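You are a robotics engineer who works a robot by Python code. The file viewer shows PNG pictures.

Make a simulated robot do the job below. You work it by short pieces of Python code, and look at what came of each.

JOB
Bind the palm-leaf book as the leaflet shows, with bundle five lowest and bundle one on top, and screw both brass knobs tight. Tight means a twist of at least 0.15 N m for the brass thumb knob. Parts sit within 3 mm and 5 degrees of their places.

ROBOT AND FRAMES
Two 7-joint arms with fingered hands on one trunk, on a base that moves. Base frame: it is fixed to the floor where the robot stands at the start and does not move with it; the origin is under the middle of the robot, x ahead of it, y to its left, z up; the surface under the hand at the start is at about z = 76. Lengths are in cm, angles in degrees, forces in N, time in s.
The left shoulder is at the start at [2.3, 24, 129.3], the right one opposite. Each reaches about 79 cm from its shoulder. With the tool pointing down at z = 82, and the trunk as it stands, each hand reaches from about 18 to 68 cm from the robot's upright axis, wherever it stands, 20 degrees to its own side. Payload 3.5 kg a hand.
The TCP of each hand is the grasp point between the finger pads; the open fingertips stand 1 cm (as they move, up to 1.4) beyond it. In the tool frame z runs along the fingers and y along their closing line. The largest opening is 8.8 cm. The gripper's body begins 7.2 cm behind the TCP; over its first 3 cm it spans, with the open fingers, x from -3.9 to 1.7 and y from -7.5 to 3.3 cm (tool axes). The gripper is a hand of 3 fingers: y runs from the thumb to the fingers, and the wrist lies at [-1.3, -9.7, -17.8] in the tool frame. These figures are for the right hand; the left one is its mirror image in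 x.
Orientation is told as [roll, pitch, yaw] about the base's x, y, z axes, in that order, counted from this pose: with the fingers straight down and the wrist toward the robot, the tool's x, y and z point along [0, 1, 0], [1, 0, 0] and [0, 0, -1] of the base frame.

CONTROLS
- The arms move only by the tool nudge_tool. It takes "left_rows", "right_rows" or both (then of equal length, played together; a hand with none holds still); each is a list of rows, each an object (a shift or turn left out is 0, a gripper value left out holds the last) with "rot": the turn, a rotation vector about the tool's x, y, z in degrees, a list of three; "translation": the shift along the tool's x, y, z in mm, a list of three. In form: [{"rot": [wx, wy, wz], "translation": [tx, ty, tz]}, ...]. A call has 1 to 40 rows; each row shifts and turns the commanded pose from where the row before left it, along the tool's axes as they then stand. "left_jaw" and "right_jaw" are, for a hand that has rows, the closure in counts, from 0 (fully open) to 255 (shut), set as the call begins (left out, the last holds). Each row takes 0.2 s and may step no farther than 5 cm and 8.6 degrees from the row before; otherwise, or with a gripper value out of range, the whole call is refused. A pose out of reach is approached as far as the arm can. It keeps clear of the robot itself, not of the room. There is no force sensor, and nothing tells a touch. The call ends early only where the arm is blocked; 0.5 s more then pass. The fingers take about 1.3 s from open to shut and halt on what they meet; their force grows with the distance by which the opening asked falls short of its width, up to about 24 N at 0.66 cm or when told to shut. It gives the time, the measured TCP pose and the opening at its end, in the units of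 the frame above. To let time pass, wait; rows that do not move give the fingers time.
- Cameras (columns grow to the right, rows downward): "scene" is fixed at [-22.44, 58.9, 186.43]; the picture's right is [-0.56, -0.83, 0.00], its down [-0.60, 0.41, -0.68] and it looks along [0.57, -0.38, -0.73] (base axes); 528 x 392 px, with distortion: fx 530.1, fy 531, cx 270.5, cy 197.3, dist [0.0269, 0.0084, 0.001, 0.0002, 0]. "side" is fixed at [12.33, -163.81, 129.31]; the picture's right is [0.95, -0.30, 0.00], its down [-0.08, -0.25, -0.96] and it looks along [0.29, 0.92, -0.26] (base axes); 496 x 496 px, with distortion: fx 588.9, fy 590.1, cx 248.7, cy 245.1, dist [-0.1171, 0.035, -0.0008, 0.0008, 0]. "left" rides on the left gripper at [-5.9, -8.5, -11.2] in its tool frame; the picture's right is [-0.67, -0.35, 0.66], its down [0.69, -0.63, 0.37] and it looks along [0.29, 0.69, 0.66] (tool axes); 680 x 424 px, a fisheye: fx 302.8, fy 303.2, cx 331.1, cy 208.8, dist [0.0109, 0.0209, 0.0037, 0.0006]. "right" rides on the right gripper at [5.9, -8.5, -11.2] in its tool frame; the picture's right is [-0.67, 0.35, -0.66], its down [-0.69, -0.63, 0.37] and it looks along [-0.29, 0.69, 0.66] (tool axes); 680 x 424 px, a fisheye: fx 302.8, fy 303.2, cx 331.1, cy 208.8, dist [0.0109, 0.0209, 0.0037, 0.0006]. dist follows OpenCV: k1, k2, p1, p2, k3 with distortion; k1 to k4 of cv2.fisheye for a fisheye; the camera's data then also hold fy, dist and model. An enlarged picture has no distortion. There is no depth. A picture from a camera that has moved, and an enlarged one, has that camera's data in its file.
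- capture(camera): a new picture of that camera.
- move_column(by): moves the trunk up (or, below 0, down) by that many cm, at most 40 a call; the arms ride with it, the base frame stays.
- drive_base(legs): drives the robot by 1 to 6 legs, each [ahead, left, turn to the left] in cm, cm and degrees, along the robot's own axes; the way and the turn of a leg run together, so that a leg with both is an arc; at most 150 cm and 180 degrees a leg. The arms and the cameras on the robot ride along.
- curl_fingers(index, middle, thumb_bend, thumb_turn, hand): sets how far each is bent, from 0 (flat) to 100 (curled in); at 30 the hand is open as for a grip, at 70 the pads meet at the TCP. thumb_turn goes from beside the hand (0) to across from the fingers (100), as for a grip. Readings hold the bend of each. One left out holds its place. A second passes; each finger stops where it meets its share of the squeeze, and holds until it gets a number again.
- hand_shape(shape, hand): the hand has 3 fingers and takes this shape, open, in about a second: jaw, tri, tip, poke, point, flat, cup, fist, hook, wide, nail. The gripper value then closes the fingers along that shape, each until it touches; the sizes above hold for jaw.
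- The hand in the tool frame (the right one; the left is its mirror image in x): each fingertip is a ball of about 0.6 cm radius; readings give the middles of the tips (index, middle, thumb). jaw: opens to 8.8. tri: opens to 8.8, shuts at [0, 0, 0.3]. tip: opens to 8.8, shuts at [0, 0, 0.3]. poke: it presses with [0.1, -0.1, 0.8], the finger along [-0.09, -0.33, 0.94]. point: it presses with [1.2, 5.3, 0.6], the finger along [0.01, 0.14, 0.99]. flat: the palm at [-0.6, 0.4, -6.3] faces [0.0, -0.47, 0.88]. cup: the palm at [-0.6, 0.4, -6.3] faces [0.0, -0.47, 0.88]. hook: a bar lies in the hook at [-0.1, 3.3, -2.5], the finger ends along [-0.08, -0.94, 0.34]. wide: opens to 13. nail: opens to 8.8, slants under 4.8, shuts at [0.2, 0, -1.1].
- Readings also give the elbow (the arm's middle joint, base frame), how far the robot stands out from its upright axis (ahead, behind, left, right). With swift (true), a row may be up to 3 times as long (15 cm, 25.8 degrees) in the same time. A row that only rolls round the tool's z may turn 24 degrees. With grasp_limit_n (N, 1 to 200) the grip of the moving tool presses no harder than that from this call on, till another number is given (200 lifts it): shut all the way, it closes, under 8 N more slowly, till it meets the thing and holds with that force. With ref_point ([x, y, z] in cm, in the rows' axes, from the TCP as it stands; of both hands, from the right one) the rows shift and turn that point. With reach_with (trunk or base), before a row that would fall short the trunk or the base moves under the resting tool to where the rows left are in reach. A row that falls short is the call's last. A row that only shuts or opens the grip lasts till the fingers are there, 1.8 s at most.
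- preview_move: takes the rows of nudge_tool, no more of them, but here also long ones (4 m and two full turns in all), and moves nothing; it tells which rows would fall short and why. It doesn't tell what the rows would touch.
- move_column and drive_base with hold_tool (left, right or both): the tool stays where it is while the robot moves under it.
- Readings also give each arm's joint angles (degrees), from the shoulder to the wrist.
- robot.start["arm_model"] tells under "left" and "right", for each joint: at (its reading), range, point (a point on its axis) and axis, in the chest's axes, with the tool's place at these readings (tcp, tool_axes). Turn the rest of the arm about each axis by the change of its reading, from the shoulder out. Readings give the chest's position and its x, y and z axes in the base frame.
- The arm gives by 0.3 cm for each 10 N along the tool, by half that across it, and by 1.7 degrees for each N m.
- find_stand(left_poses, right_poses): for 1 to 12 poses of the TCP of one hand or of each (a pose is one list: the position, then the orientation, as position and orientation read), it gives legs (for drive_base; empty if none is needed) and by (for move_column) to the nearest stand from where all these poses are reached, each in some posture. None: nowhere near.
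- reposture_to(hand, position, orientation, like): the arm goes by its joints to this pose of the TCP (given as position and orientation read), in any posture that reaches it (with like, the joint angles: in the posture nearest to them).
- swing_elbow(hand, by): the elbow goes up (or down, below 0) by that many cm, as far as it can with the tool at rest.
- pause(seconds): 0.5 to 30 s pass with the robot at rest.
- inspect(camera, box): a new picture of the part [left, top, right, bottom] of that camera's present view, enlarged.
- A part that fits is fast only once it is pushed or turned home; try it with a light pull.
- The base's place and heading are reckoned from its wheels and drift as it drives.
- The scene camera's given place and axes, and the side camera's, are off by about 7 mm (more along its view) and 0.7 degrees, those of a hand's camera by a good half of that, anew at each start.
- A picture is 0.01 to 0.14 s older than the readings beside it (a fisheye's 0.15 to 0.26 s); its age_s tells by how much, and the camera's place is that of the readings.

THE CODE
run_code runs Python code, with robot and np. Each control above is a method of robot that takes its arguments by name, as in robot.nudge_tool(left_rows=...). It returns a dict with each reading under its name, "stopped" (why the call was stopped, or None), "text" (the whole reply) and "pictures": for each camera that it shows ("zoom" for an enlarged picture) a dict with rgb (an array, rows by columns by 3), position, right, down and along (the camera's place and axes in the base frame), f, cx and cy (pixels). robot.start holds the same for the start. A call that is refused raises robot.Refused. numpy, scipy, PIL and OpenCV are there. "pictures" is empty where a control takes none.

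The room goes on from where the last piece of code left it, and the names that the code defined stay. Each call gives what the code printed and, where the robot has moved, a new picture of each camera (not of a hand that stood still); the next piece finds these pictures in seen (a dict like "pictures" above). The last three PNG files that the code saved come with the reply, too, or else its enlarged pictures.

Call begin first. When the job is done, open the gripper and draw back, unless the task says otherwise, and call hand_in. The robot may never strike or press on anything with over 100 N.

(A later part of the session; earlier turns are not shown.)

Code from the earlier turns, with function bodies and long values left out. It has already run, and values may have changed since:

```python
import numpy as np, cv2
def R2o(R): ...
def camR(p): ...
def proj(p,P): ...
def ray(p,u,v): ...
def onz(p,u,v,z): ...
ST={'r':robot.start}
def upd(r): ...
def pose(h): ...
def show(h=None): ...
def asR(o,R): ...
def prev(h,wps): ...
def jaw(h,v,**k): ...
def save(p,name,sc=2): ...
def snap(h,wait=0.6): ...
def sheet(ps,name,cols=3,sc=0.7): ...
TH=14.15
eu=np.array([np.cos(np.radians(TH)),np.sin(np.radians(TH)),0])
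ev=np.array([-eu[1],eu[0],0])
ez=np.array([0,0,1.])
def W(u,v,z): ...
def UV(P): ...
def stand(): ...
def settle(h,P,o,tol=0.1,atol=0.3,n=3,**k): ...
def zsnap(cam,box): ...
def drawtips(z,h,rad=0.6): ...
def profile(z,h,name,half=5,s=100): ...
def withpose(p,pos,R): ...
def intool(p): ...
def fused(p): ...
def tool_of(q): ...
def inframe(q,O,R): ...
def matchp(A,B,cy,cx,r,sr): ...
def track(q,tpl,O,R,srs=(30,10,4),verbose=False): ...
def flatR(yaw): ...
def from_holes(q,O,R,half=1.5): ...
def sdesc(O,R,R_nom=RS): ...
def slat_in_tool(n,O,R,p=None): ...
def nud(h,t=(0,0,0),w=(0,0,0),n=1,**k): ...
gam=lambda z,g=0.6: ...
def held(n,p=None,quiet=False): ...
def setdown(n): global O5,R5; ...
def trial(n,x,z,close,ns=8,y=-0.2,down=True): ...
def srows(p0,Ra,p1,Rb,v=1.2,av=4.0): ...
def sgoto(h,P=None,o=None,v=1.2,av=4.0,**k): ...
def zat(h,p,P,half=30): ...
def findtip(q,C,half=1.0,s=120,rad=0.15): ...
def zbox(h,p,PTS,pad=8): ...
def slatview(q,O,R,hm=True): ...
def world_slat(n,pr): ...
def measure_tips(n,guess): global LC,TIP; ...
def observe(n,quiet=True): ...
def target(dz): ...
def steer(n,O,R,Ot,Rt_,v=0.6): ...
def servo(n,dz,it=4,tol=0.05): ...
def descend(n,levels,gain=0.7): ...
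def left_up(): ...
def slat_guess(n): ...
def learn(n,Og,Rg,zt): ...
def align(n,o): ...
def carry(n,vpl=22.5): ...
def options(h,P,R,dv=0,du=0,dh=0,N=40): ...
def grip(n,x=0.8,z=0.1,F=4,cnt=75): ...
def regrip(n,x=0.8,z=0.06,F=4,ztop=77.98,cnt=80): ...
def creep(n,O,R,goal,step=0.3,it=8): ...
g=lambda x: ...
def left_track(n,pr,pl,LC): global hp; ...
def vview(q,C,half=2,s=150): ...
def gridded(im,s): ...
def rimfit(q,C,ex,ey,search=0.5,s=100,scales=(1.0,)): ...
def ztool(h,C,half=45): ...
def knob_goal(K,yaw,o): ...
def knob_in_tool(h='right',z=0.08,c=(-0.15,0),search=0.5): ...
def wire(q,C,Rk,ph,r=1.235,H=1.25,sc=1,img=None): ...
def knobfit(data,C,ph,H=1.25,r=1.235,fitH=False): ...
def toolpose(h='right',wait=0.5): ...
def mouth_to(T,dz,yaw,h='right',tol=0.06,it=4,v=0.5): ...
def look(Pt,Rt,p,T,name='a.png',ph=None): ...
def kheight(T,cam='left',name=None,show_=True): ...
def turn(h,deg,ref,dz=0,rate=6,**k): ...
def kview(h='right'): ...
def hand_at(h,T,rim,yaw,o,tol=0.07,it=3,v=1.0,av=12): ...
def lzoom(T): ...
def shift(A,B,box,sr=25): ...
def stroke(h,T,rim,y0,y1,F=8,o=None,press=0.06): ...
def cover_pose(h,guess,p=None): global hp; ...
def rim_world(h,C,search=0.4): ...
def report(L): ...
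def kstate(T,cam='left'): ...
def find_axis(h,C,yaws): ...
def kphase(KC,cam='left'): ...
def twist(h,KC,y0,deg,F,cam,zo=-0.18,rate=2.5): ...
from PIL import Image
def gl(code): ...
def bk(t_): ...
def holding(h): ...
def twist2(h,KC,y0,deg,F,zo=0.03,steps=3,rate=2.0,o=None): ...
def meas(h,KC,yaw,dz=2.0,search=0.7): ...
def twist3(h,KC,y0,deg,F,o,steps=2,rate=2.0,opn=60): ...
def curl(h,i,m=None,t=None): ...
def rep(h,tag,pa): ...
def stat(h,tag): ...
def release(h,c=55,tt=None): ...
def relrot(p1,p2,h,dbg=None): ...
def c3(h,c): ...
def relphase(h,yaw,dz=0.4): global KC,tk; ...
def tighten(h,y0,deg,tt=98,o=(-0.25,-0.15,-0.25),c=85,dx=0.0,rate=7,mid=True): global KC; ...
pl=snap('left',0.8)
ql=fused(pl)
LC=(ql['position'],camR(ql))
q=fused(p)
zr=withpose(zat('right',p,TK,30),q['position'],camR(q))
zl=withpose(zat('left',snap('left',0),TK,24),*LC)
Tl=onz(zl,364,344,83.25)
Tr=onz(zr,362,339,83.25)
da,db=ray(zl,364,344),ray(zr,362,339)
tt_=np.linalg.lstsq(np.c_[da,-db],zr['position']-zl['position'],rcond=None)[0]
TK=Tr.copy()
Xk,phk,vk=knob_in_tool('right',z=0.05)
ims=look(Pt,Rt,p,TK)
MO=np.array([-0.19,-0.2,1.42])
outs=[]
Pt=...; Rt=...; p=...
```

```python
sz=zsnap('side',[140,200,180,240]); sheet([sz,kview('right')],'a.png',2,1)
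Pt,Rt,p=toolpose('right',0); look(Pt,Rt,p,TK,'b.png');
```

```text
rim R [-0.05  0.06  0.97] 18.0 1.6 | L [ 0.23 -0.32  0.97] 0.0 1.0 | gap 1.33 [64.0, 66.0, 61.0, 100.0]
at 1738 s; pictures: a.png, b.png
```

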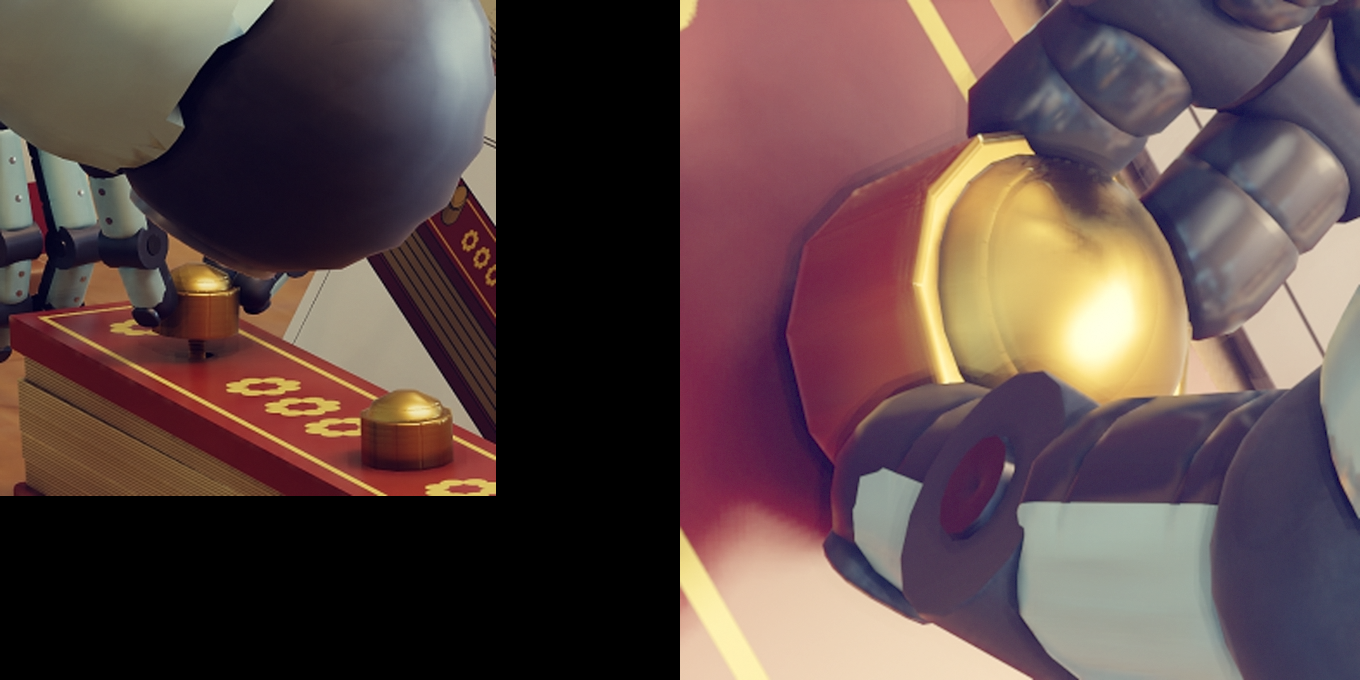

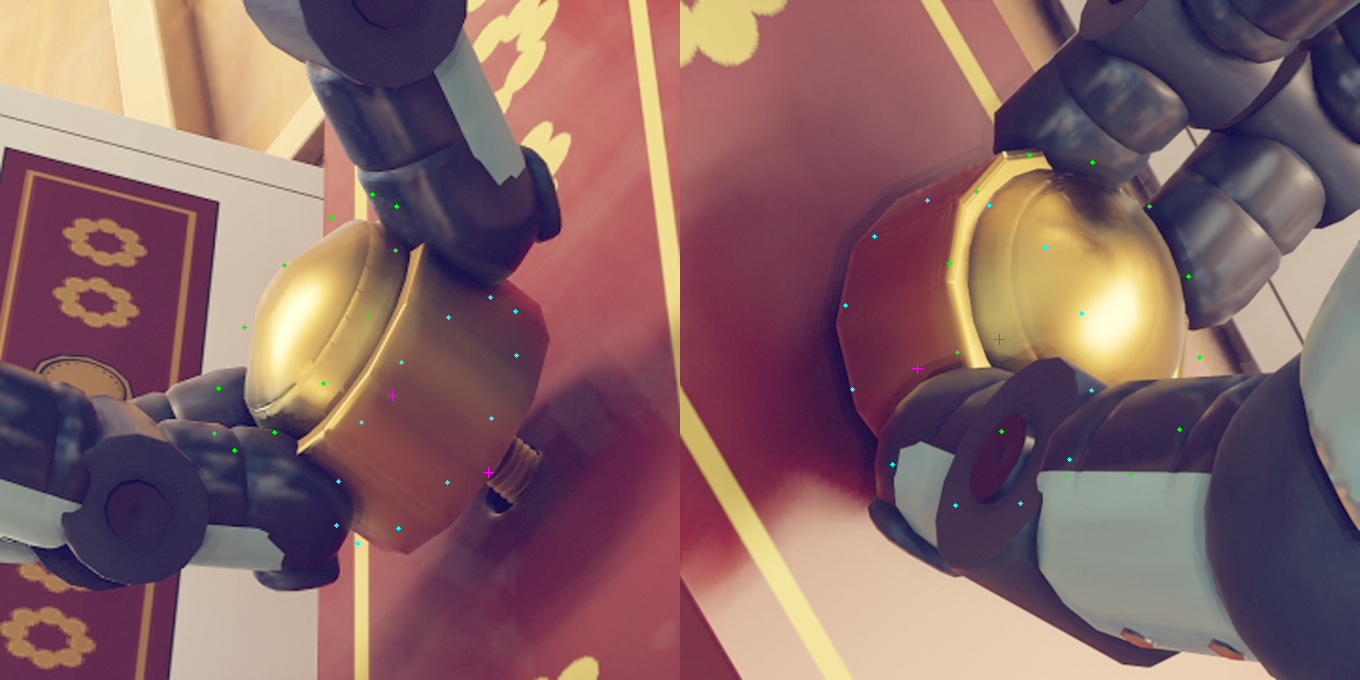

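```python
nud('right',(0,0,0.3),n=3); Pt,Rt,p=toolpose('right',0.6); print('mouth',np.round(UV(Pt+Rt@MO)-UV(TK),2)); knob_in_tool('right',z=0.1); print(ST['r']['right_fingertips'])
sz=zsnap('side',[140,200,180,240]); sheet([sz,gam(withpose(zat('left',snap('left',0),TK+[0,0,0.3],26),*LC))],'a.png',2,1)
```

```text
mouth [ 0.13  0.02 -0.75]
knob in tool [-0.1  -0.37  0.1 ] phase 0.0 score 2.01 gap 1.24 [65.0, 66.0, 62.0, 100.0]
[[0.59, 1.07, 0.34], [-0.9, 1.13, 0.19], [0.0, -1.78, 0.3]]
at 1740 s; pictures: scene, right, side, a.png
```

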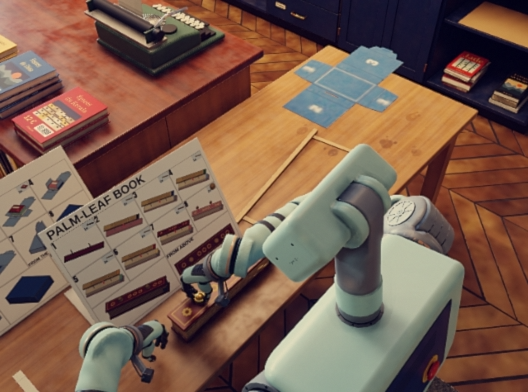

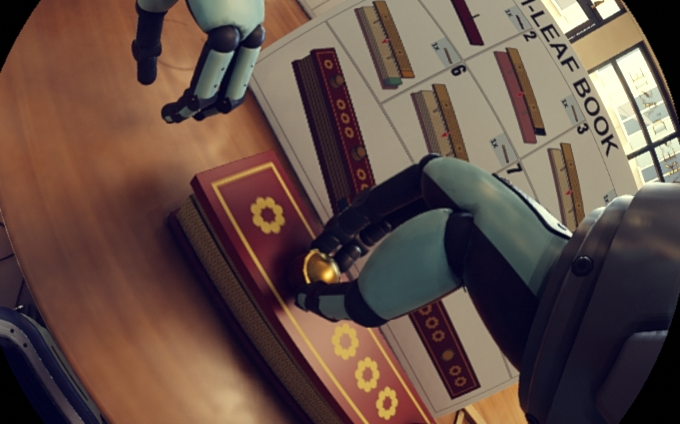

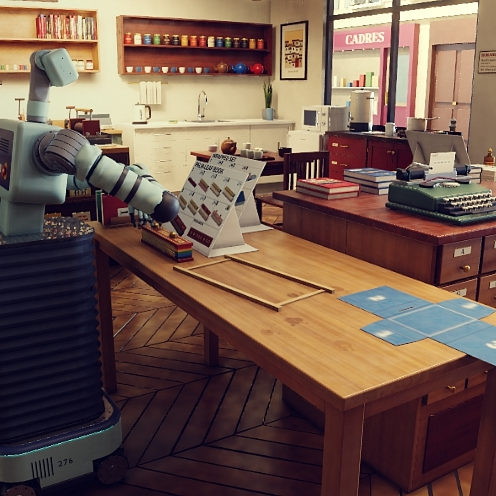

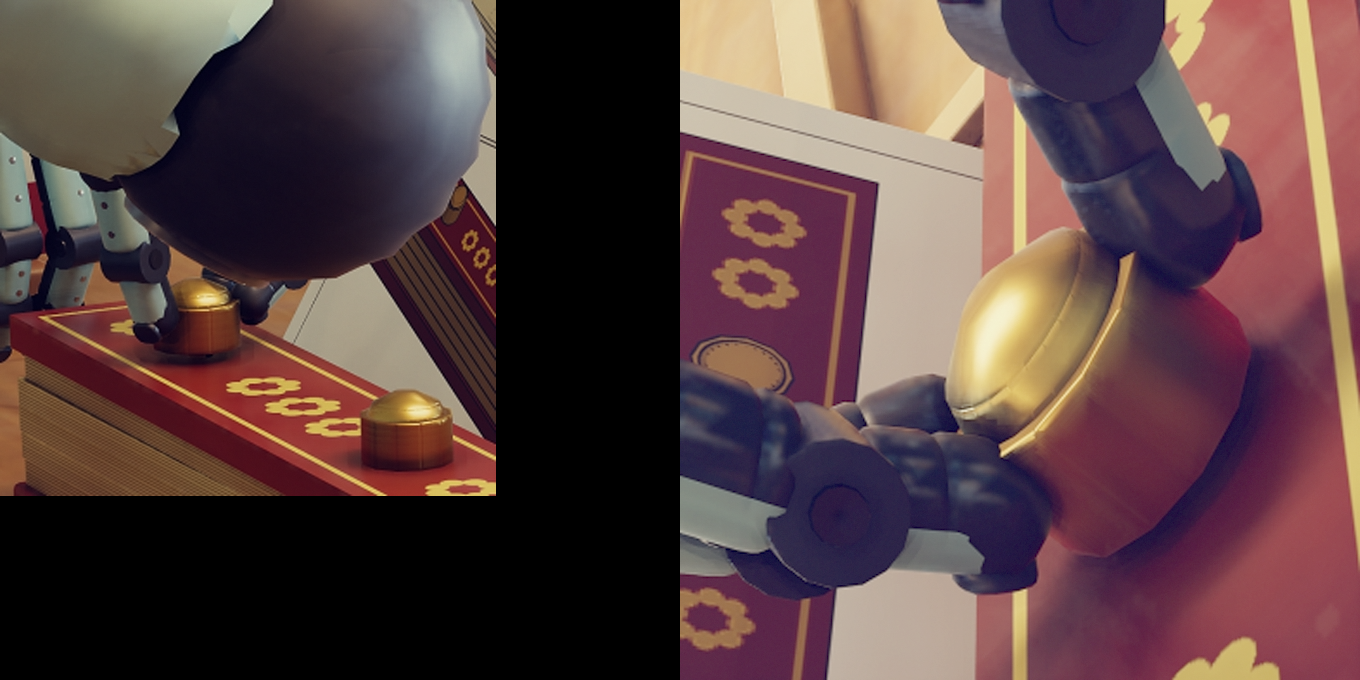

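```python
jaw('right',140); upd(robot.pause(seconds=0.8))
def lview(): return withpose(zat('left',snap('left',0),TK+[0,0,0.1],24),*LC)
def kstat(zs=np.arange(83.35,84.05,0.05)):
    p=snap('right',0.5); q=fused(p); zr=withpose(zat('right',p,TK+[0,0,0.4],42),q['position'],camR(q)); best=[]
    for z in zs[::2]:
        X,ph,_,sc,v=rimfit(zr,np.r_[TK[:2],z],-ev,-eu,0.3); best.append((np.round(UV(X)-UV(TK),2).tolist(),ph,round(sc,2)))
    return best
for b_ in kstat(): print(b_)
sz=zsnap('side',[140,200,180,240]); zl0=lview(); sheet([sz,gam(zl0)],'a.png',2,1)
```

```text
([0.3, -0.06, 0.1], np.float64(4.0), 2.62)
([0.22, -0.03, 0.2], np.float64(4.0), 2.74)
([0.16, 0.01, 0.3], np.float64(4.0), 2.75)
([0.1, 0.04, 0.4], np.float64(4.0), 2.88)
([0.01, 0.07, 0.5], np.float64(4.0), 2.77)
([-0.08, 0.07, 0.6], np.float64(4.0), 2.66)
([-0.17, 0.09, 0.7], np.float64(4.0), 2.74)
([-0.26, 0.11, 0.8], np.float64(6.0), 2.4)
at 1743 s; pictures: scene, right, side, a.png
```

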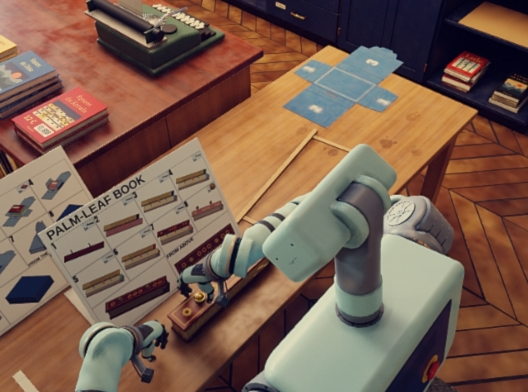

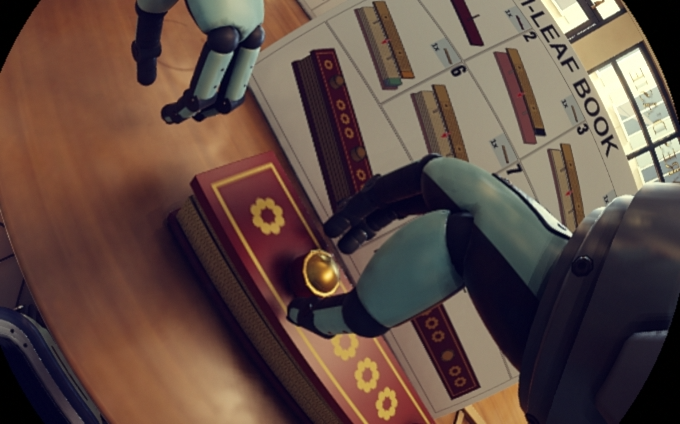

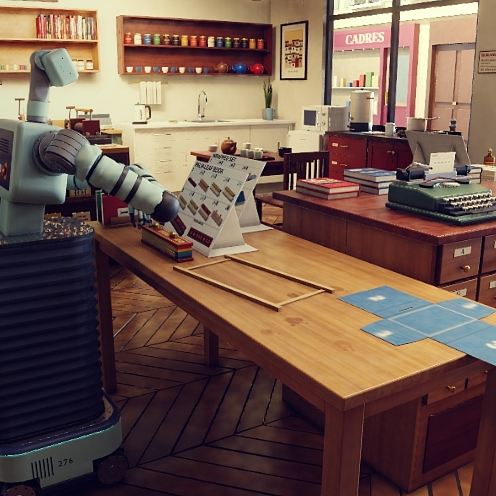

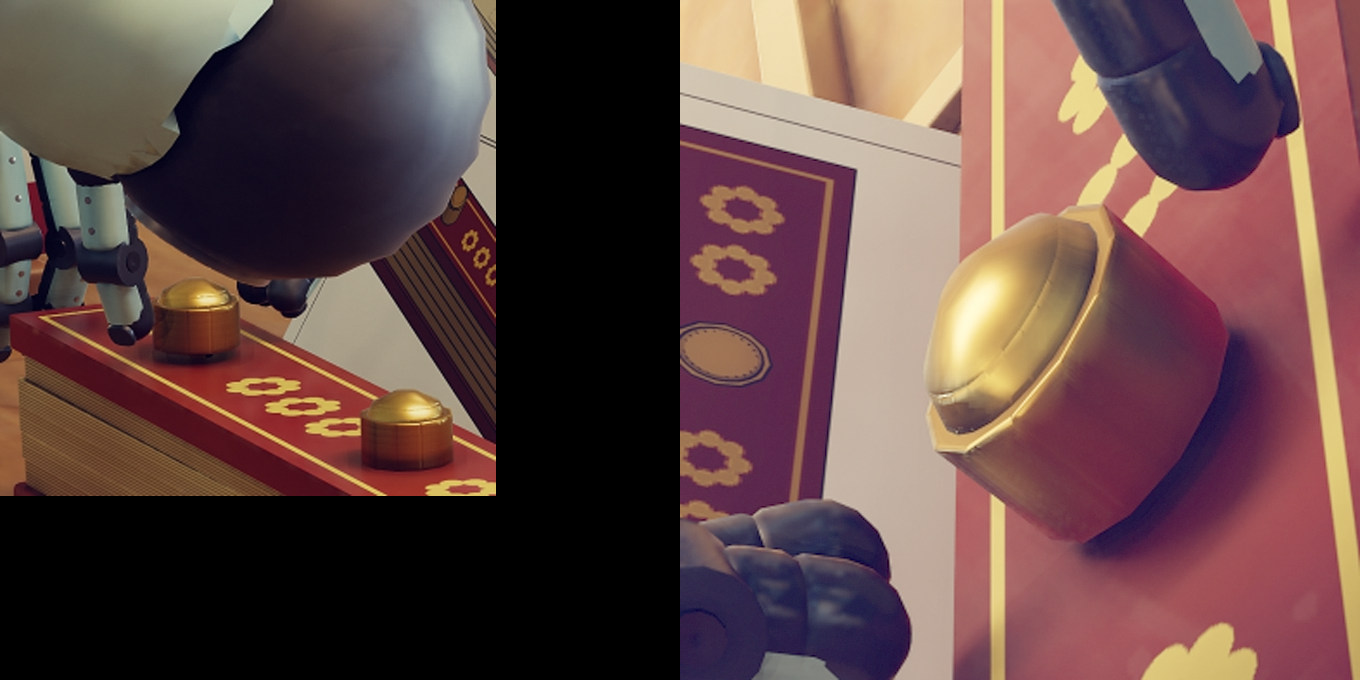

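```python
TK=TK+0.03*eu+0.05*ev; rim=0.5
def topgap(z):
    v_=vview if False else None
ims=[gam(zl0)]
for k_ in range(2):
    a_,b_=stroke('right',TK,rim,TH+135,TH-5,F=7); rim-=0.03
    upd(robot.pause(seconds=0.5)); ims+= [a_,b_]; zl_=lview(); print(ST['r']['right_joint angles'])
ims.append(gam(zl_)); sheet(ims,'a.png',3,0.6)
for b_ in kstat(np.arange(83.55,83.9,0.05)): print(b_)
```

```text
end of stroke [0.06 0.14 0.39] [-0.01 -0.12  9.68] gap 1.6 [65.0, 64.0, 61.0, 100.0]
[58.8, 23.4, -61.0, 114.5, 68.3, -134.6, 134.2]
end of stroke [-0.02  0.18  0.46] [ 0.07 -0.2   9.56] gap 1.43 [65.0, 63.0, 61.0, 100.0]
[63.4, 25.7, -65.4, 115.1, 70.9, -132.1, 138.3]
([0.08, 0.01, 0.3], np.float64(8.0), 2.99)
([0.01, 0.07, 0.4], np.float64(8.0), 2.89)
([-0.07, 0.11, 0.5], np.float64(10.0), 2.64)
([-0.15, 0.17, 0.6], np.float64(8.0), 2.59)
at 1778 s; pictures: scene, right, side, a.png
```

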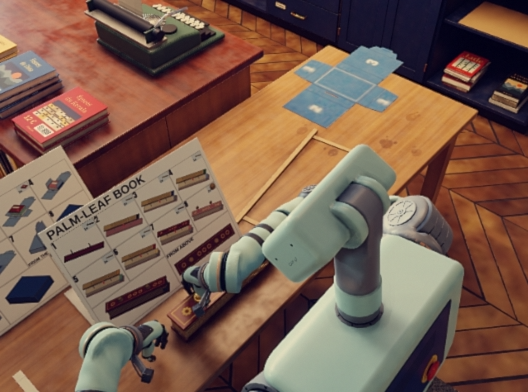

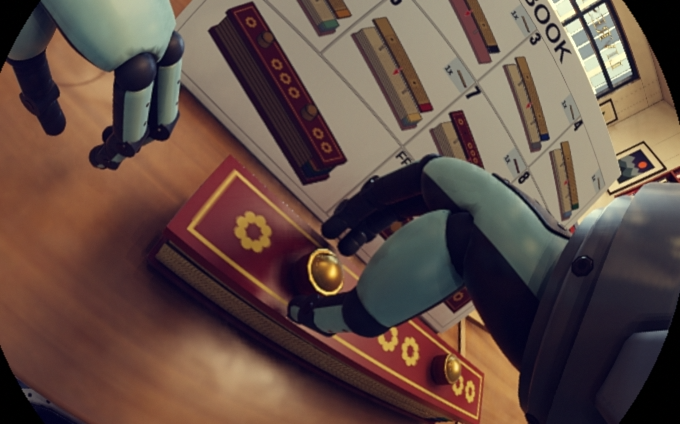

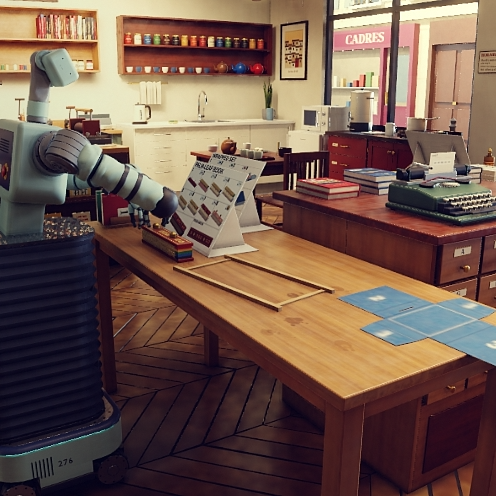

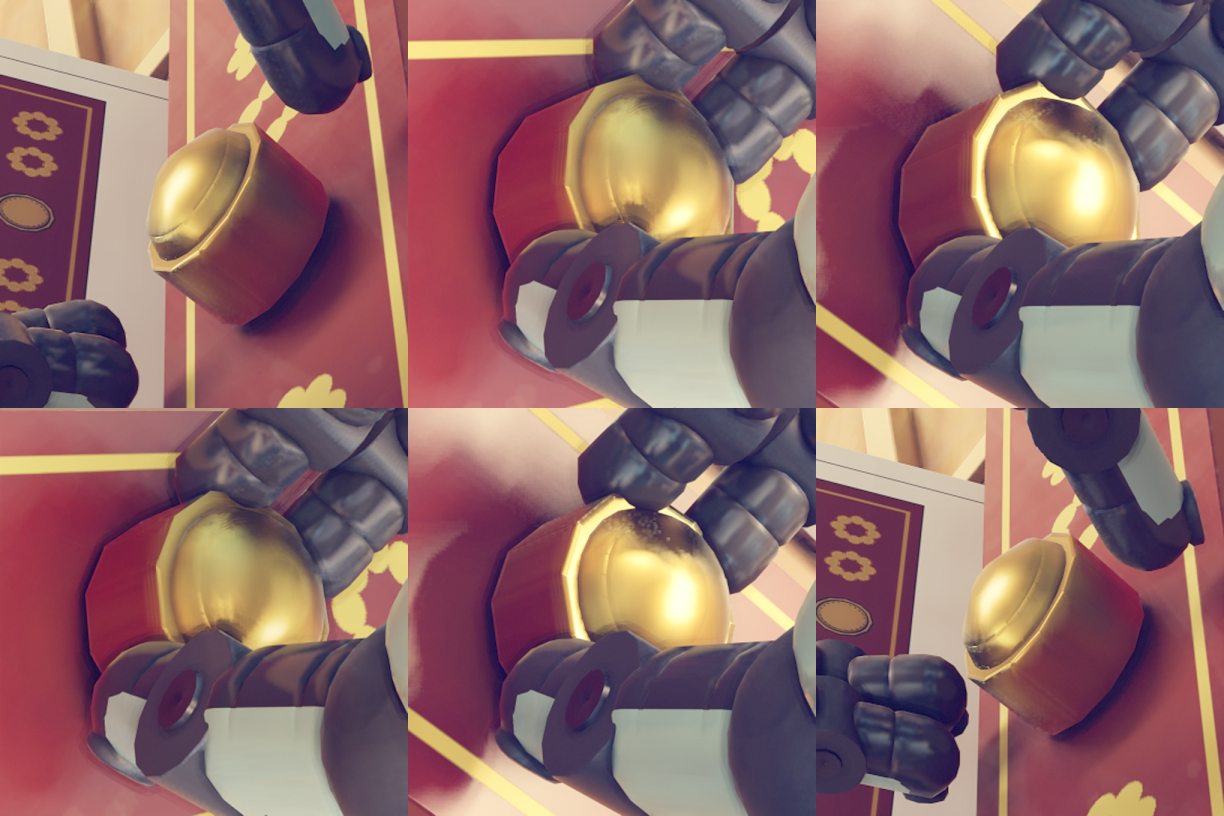

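```python
rim=0.33; ims=[]; KO=np.array([-0.2,-0.2,0.06])
for k_ in range(3):
    a_,b_=stroke('right',TK,rim,TH+135,TH-5,F=7); rim-=0.03
    upd(robot.pause(seconds=0.5)); ims+= [a_,b_]
sheet(ims,'a.png',3,0.6); zl_=lview()
sheet([gam(zl0),gam(zl_)],'b.png',2,1)
for b_ in kstat(np.arange(83.45,83.8,0.05)): print(b_)
```

```text
end of stroke [0.11 0.02 0.24] [ 0.3  -0.57  9.14] gap 1.53 [65.0, 64.0, 60.0, 100.0]
end of stroke [0.2  0.29 0.32] [ 0.18 -0.54  9.16] gap 1.47 [70.0, 65.0, 60.0, 100.0]
end of stroke [-0.03  0.06  0.26] [ 0.24 -0.24  9.24] gap 1.58 [66.0, 64.0, 60.0, 100.0]
([-0.06, -0.2, 0.2], np.float64(22.0), 2.68)
([-0.13, -0.17, 0.3], np.float64(22.0), 2.6)
([-0.21, -0.1, 0.4], np.float64(22.0), 2.52)
([-0.29, -0.03, 0.5], np.float64(22.0), 2.48)
at 1831 s; pictures: scene, right, side, a.png, b.png
```

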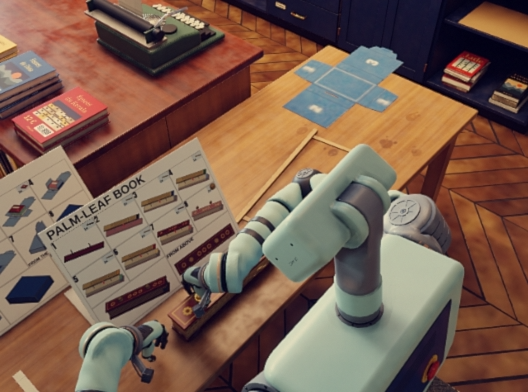

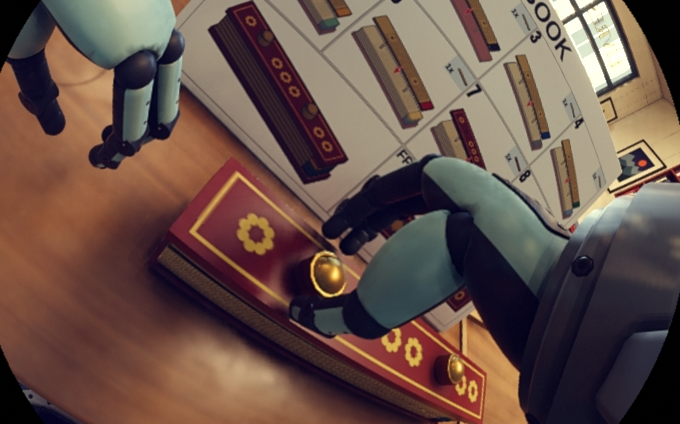

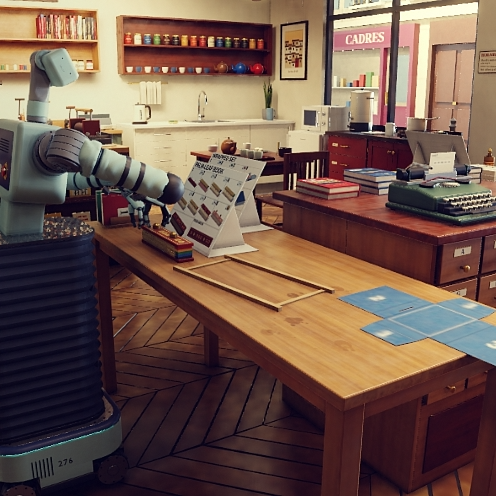

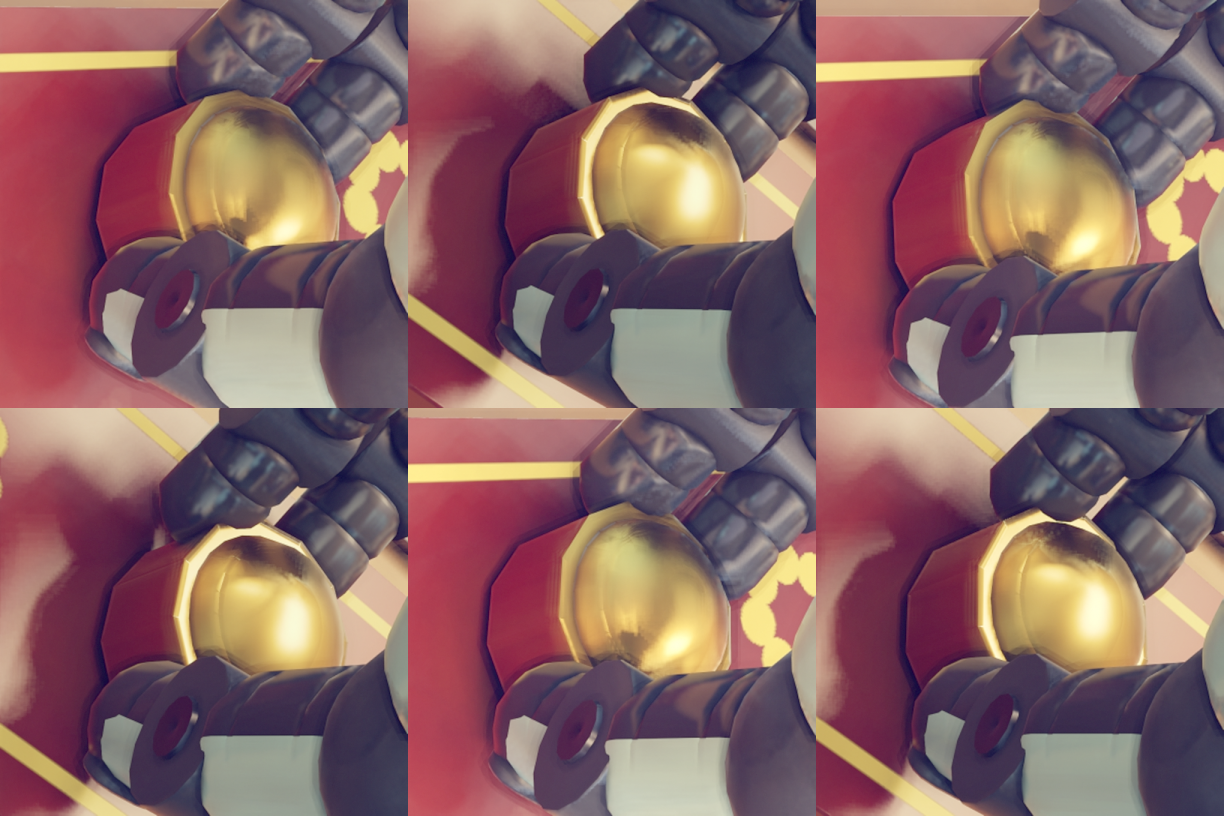

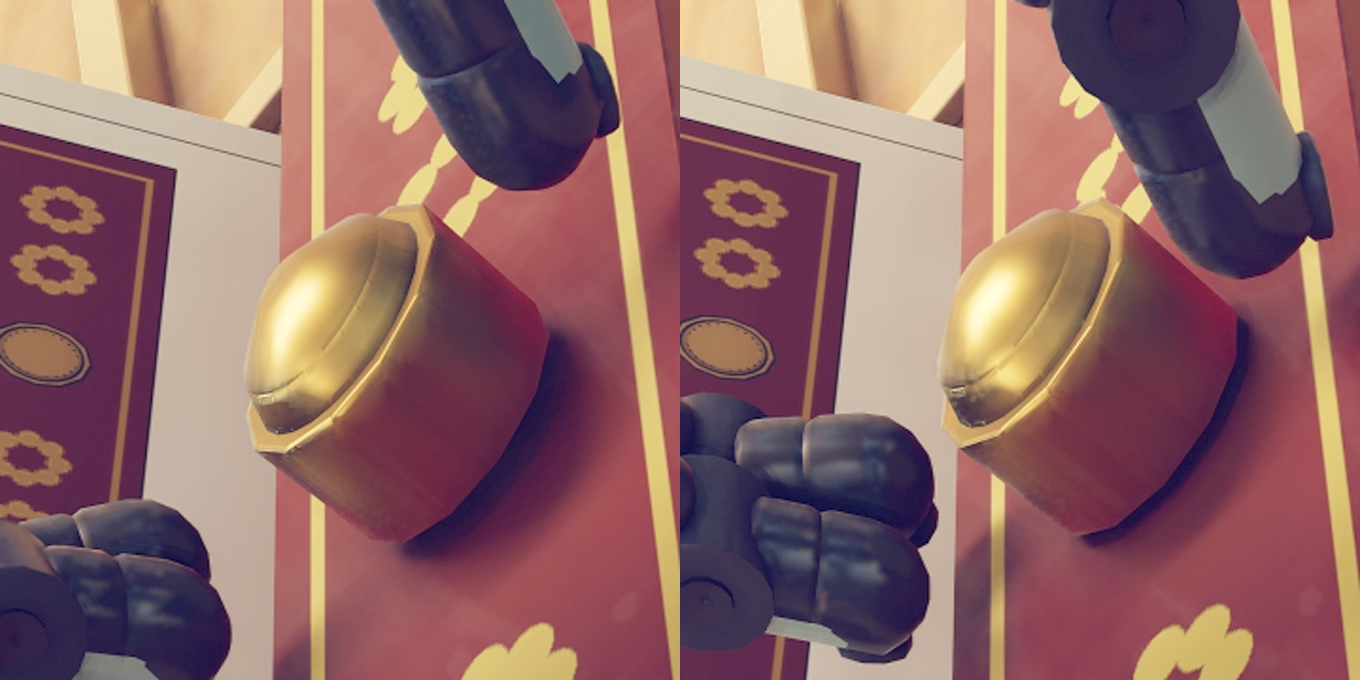

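```python
def recentre(rz):
    global TK
    z_,X,ph,sc,v=rim_world('right',TK+[0,0,rz],0.5)
    print('axis off',np.round(UV(X)-UV(TK),2)[:2],'phase',ph,'%.1f'%sc)
    if sc>2: TK=np.r_[X[:2],TK[2]]
    return ph
recentre(0.35); rim=0.27; ims=[]
for k_ in range(3):
    a_,b_=stroke('right',TK,rim,TH+135,TH-5,F=7,press=0.03); rim-=0.03
    upd(robot.pause(seconds=0.5)); ims+= [a_,b_]; recentre(0.32-0.03*k_)
sheet(ims,'a.png',3,0.6); zl1=zl_; zl_=lview()
sheet([gam(zl1),gam(zl_)],'b.png',2,1); save(zsnap('side',[140,205,180,245]),'c.png',1)
```

```text
axis off [-0.16 -0.13] phase 22.0 2.5
end of stroke [0.16 0.13 0.34] [ 0.5  -0.3   9.25] gap 1.47 [68.0, 64.0, 59.0, 100.0]
axis off [-0.1  -0.12] phase 4.0 2.4
end of stroke [ 0.12 -0.11  0.22] [-0.2   0.    9.09] gap 1.39 [66.0, 64.0, 59.0, 100.0]
axis off [-0.01 -0.47] phase 20.0 2.3
end of stroke [-0.04  0.1   0.39] [ 0.03 -0.3   9.23] gap 1.71 [64.0, 63.0, 60.0, 100.0]
axis off [0.01 0.05] phase 8.0 2.6
at 1888 s; pictures: scene, right, side, a.png, b.png, c.png
```

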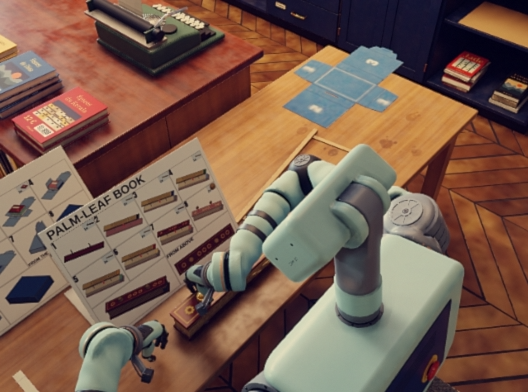

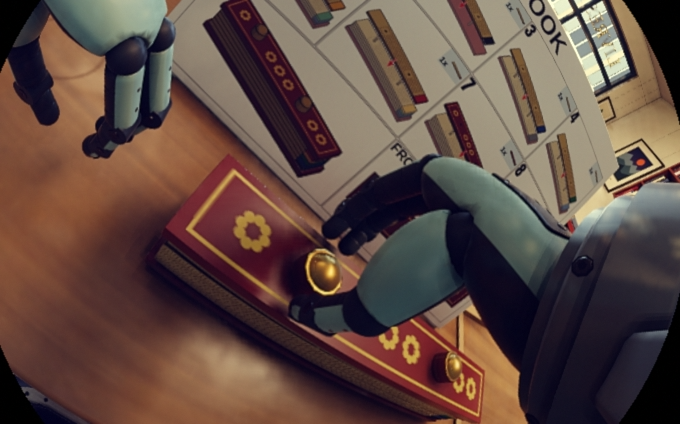

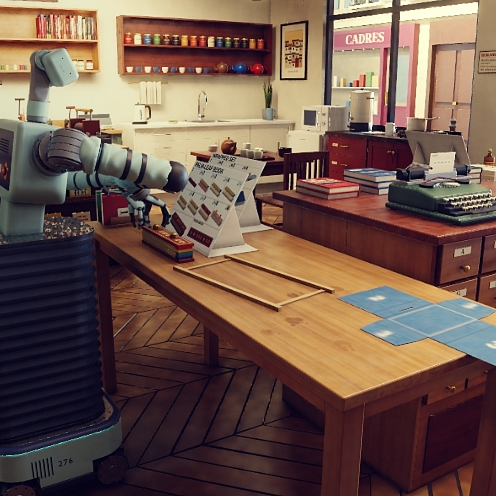

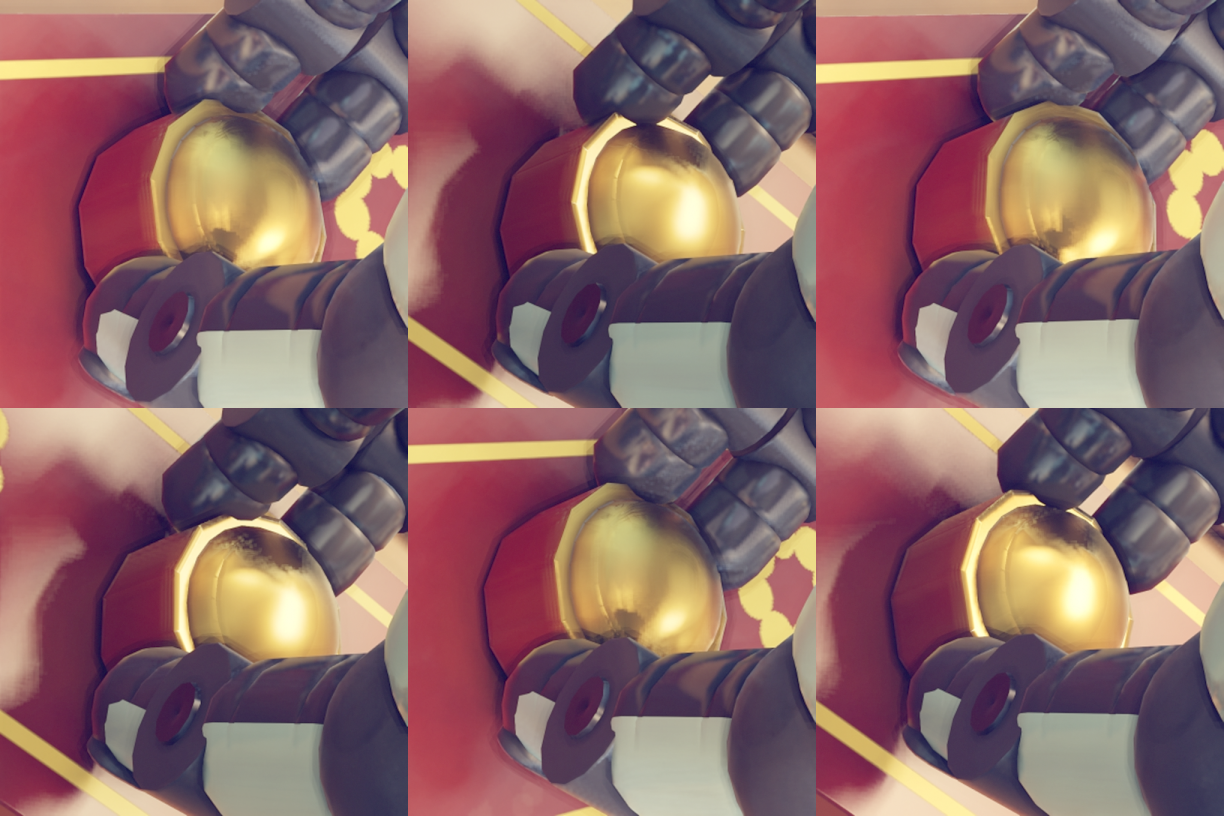

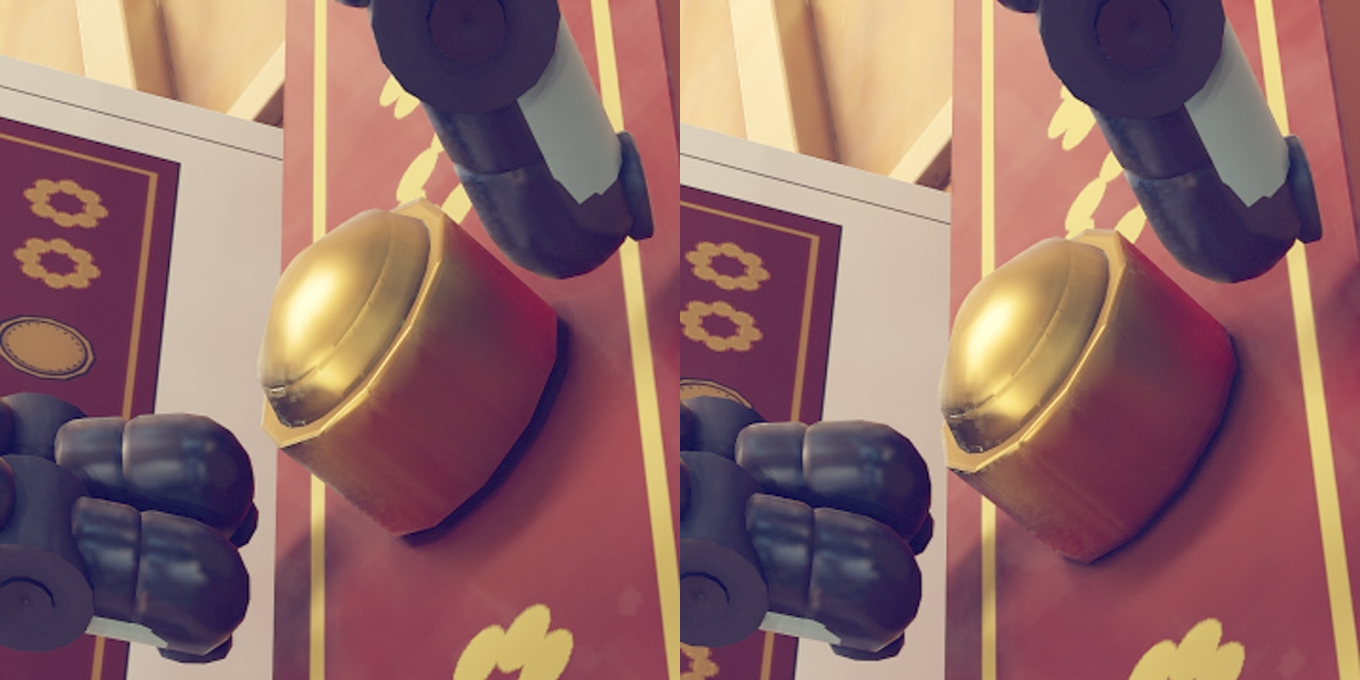

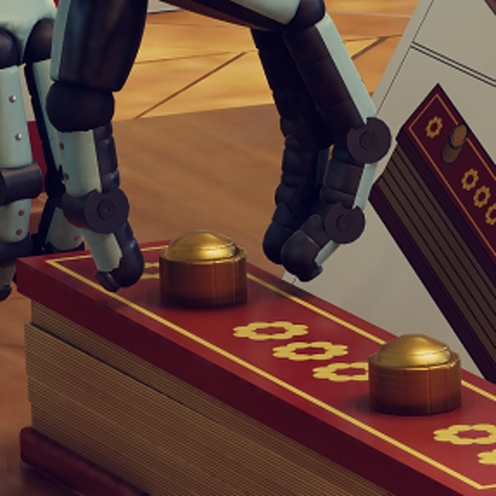

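```python
def tphase(h='right',z=0.1):
    C=np.array([-0.2,-0.25,z]); q=ztool(h,C); X,ph,sc,sco,v=rimfit(q,C,(1,0,0),(0,1,0),0.5); return X,ph,sco
def stroke2(rim,y0,y1,F=7,step=20):
    hand_at('right',TK,rim,y0,KO); jaw('right',255,grasp_limit_n=F); upd(robot.pause(seconds=0.8)); X,ph,sc=tphase(); log=[(0,ph,round(sc,1))]; y=y0; st=False
    while y>y1+1:
        turn('right',step,KO,rate=5); y-=step; upd(robot.pause(seconds=0.5)); X,ph2,sc=tphase(); d=(ph2-ph+22)%30-22; log.append((round(y0-y),d,round(sc,1),np.round(X[:2],2).tolist())); ph=ph2
        if d<=-10 or not holding('right'): st=True; break
    jaw('right',148); print(log); return st
for k_ in range(3):
    st=stroke2(0.2,TH+135,TH-5); recentre(0.22)
    if st: break
zl1=zl_; zl_=lview(); sheet([gam(zl1),gam(zl_)],'b.png',2,1); save(zsnap('side',[140,205,180,245]),'c.png',1)
```

```text
[(0, np.float64(24.0), 1.7), (20, np.float64(-4.0), 1.8, [-0.38, -0.11]), (40, np.float64(-10.0), 1.7, [-0.55, -0.19])]
axis off [ 0.15 -0.  ] phase 14.0 2.6
at 1904 s; pictures: scene, right, side, b.png, c.png
```

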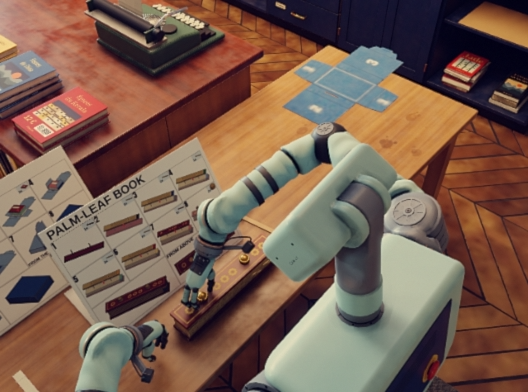

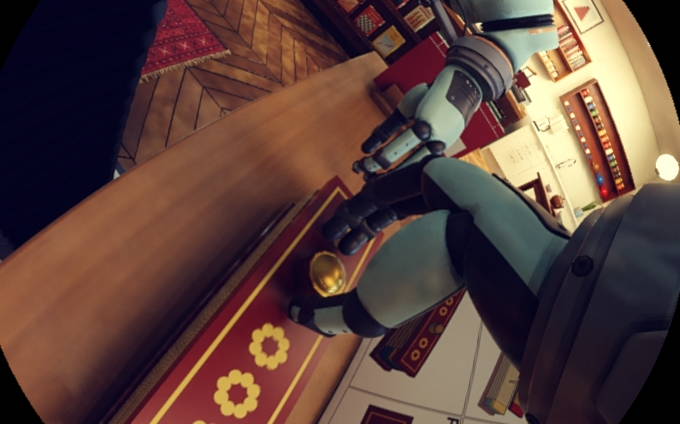

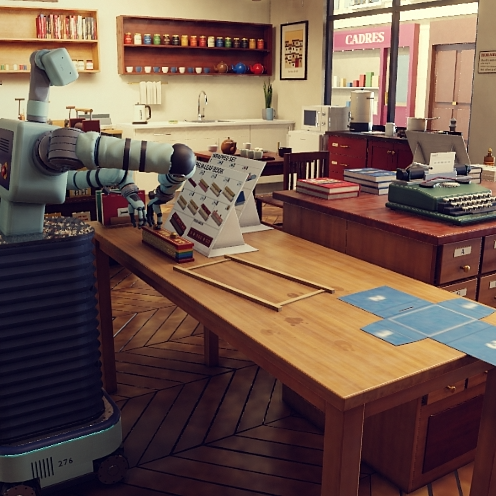

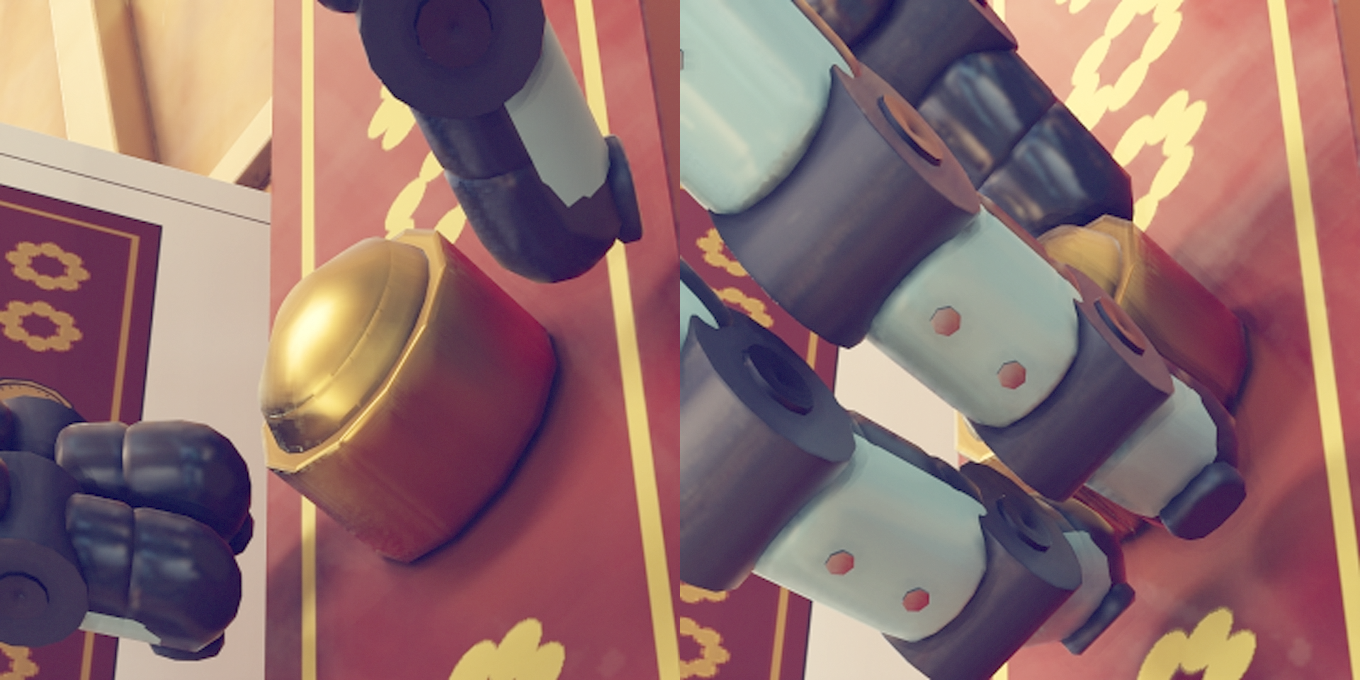

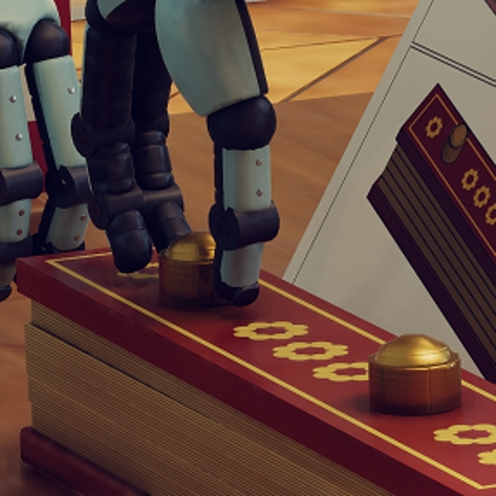

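```python
sgoto('right',pose('right')[0]+[0,0,3],None,v=1); sgoto('right',W(48,19,88),TH+45,v=1.5,av=7)
tk,qr=cover_pose('right',(W(47.9,16.5,82.1),flatR(TH-90))); tl,_=cover_pose('left',(tk[0],tk[1])); print(bk(tk),bk(tl))
def Rtilt(beta,yb):
    a=flatR(yb); e1,e2=a[:,0],a[:,1]; b=np.radians(beta); zt=-np.sin(b)*e2-np.cos(b)*ez; return np.c_[np.cross(e1,zt),e1,zt]
yb=TH+bk(tk)[1]; Rg=Rtilt(55,yb); og=R2o(Rg); print(og, np.abs(asR(og,Rg)-Rg).max())
Gp=tk[0]+tk[1]@np.array([-11.8,0,0]); Gp[2]=79.7; Gp=Gp+0.4*eu; Gpre=Gp-5.5*Rg[:,2]; print(UV(Gp),UV(Gpre))
print(robot.preview_move(left_rows=srows(*pose('left'),Gpre+[0,0,2],Rg,2,6))['text'])
print(prev('left',[(Gpre+[0,0,2],og),(Gp,og)])); show()
```

```text
(array([47.95, 16.49, 82.1 ]), np.float64(-0.69), (21, 21, 0.059, 0)) (array([47.81, 16.53, 82.13]), np.float64(-0.8), (19, 19, 0.195, 2))
[-55.     0.    13.46] 2.220446049250313e-16
[48.49 28.29 79.7 ] [48.54 32.79 82.85]
every row is in reach
left fingertips at the last pose, as now bent (base frame): [[40.7, 43.6, 84.9], [40.5, 44.4, 83.7], [37.6, 43.2, 84.5]]
every row is in reach
left fingertips at the last pose, as now bent (base frame): [[41.7, 39.2, 79.7], [41.6, 40.0, 78.6], [38.6, 38.9, 79.4]]
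left [36.14, 48.73, 80.57] [-0.2, 0.2, -58.1] gap 1.93 q [35.5, 51.1, -35.5, 115.2, 91.8, -76.2, -0.8] elb [8.06, 73.28, 95.59]
right [41.88, 30.14, 87.85] [0.0, -0.5, 59.2] gap 3.7 q [86.3, 58.7, -85.9, 126.7, 64.0, -59.3, 74.2] elb [40.58, -6.78, 113.54]
at 1909 s; pictures: scene, right, side
```

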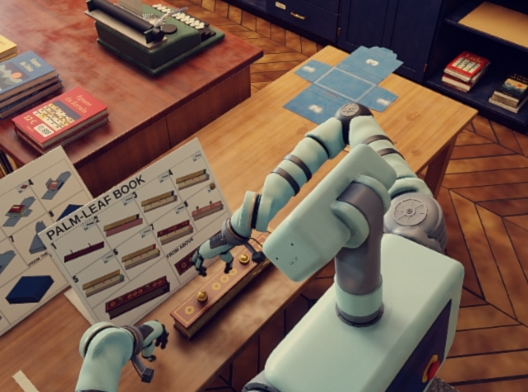

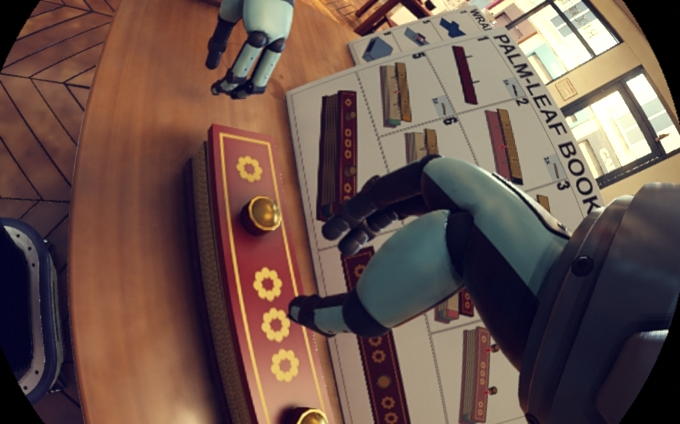

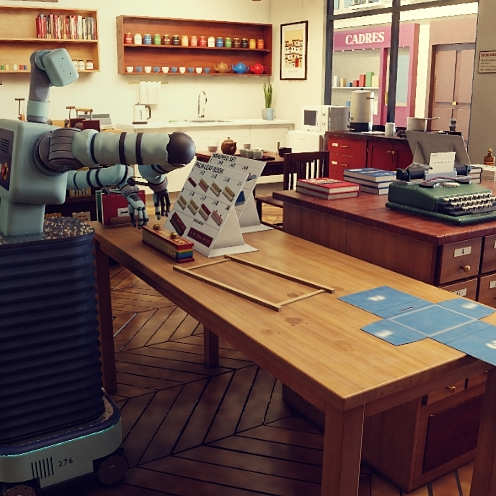

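```python
sgoto('left',W(47,38,86),None,v=1.5)
sgoto('left',Gpre+[0,0,2]+1.0*ev,og,v=1.5,av=6,left_jaw=0); show('left')
sgoto('left',Gpre,og,v=1); settle('left',Gpre,og); show('left')
qr=fused(snap('right')); save(zsnap('side',[95,175,215,285]),'a.png',2)
Image.fromarray(gam(zat('right',snap('right',0),Gp,90))).save('b.png')
```

```text
left [39.01, 44.73, 84.72] [-55.0, -0.1, 13.5] gap 8.51 q [13.2, 35.2, -18.8, 121.7, 64.1, -54.5, 67.1] elb [-0.44, 66.42, 87.38]
left [39.02, 43.75, 82.74] [-54.9, 0.0, 13.5] gap 8.51 q [12.3, 33.0, -20.7, 119.4, 61.6, -52.3, 64.6] elb [-1.03, 65.35, 86.71]
at 1919 s; pictures: scene, left, side, a.png, b.png
```

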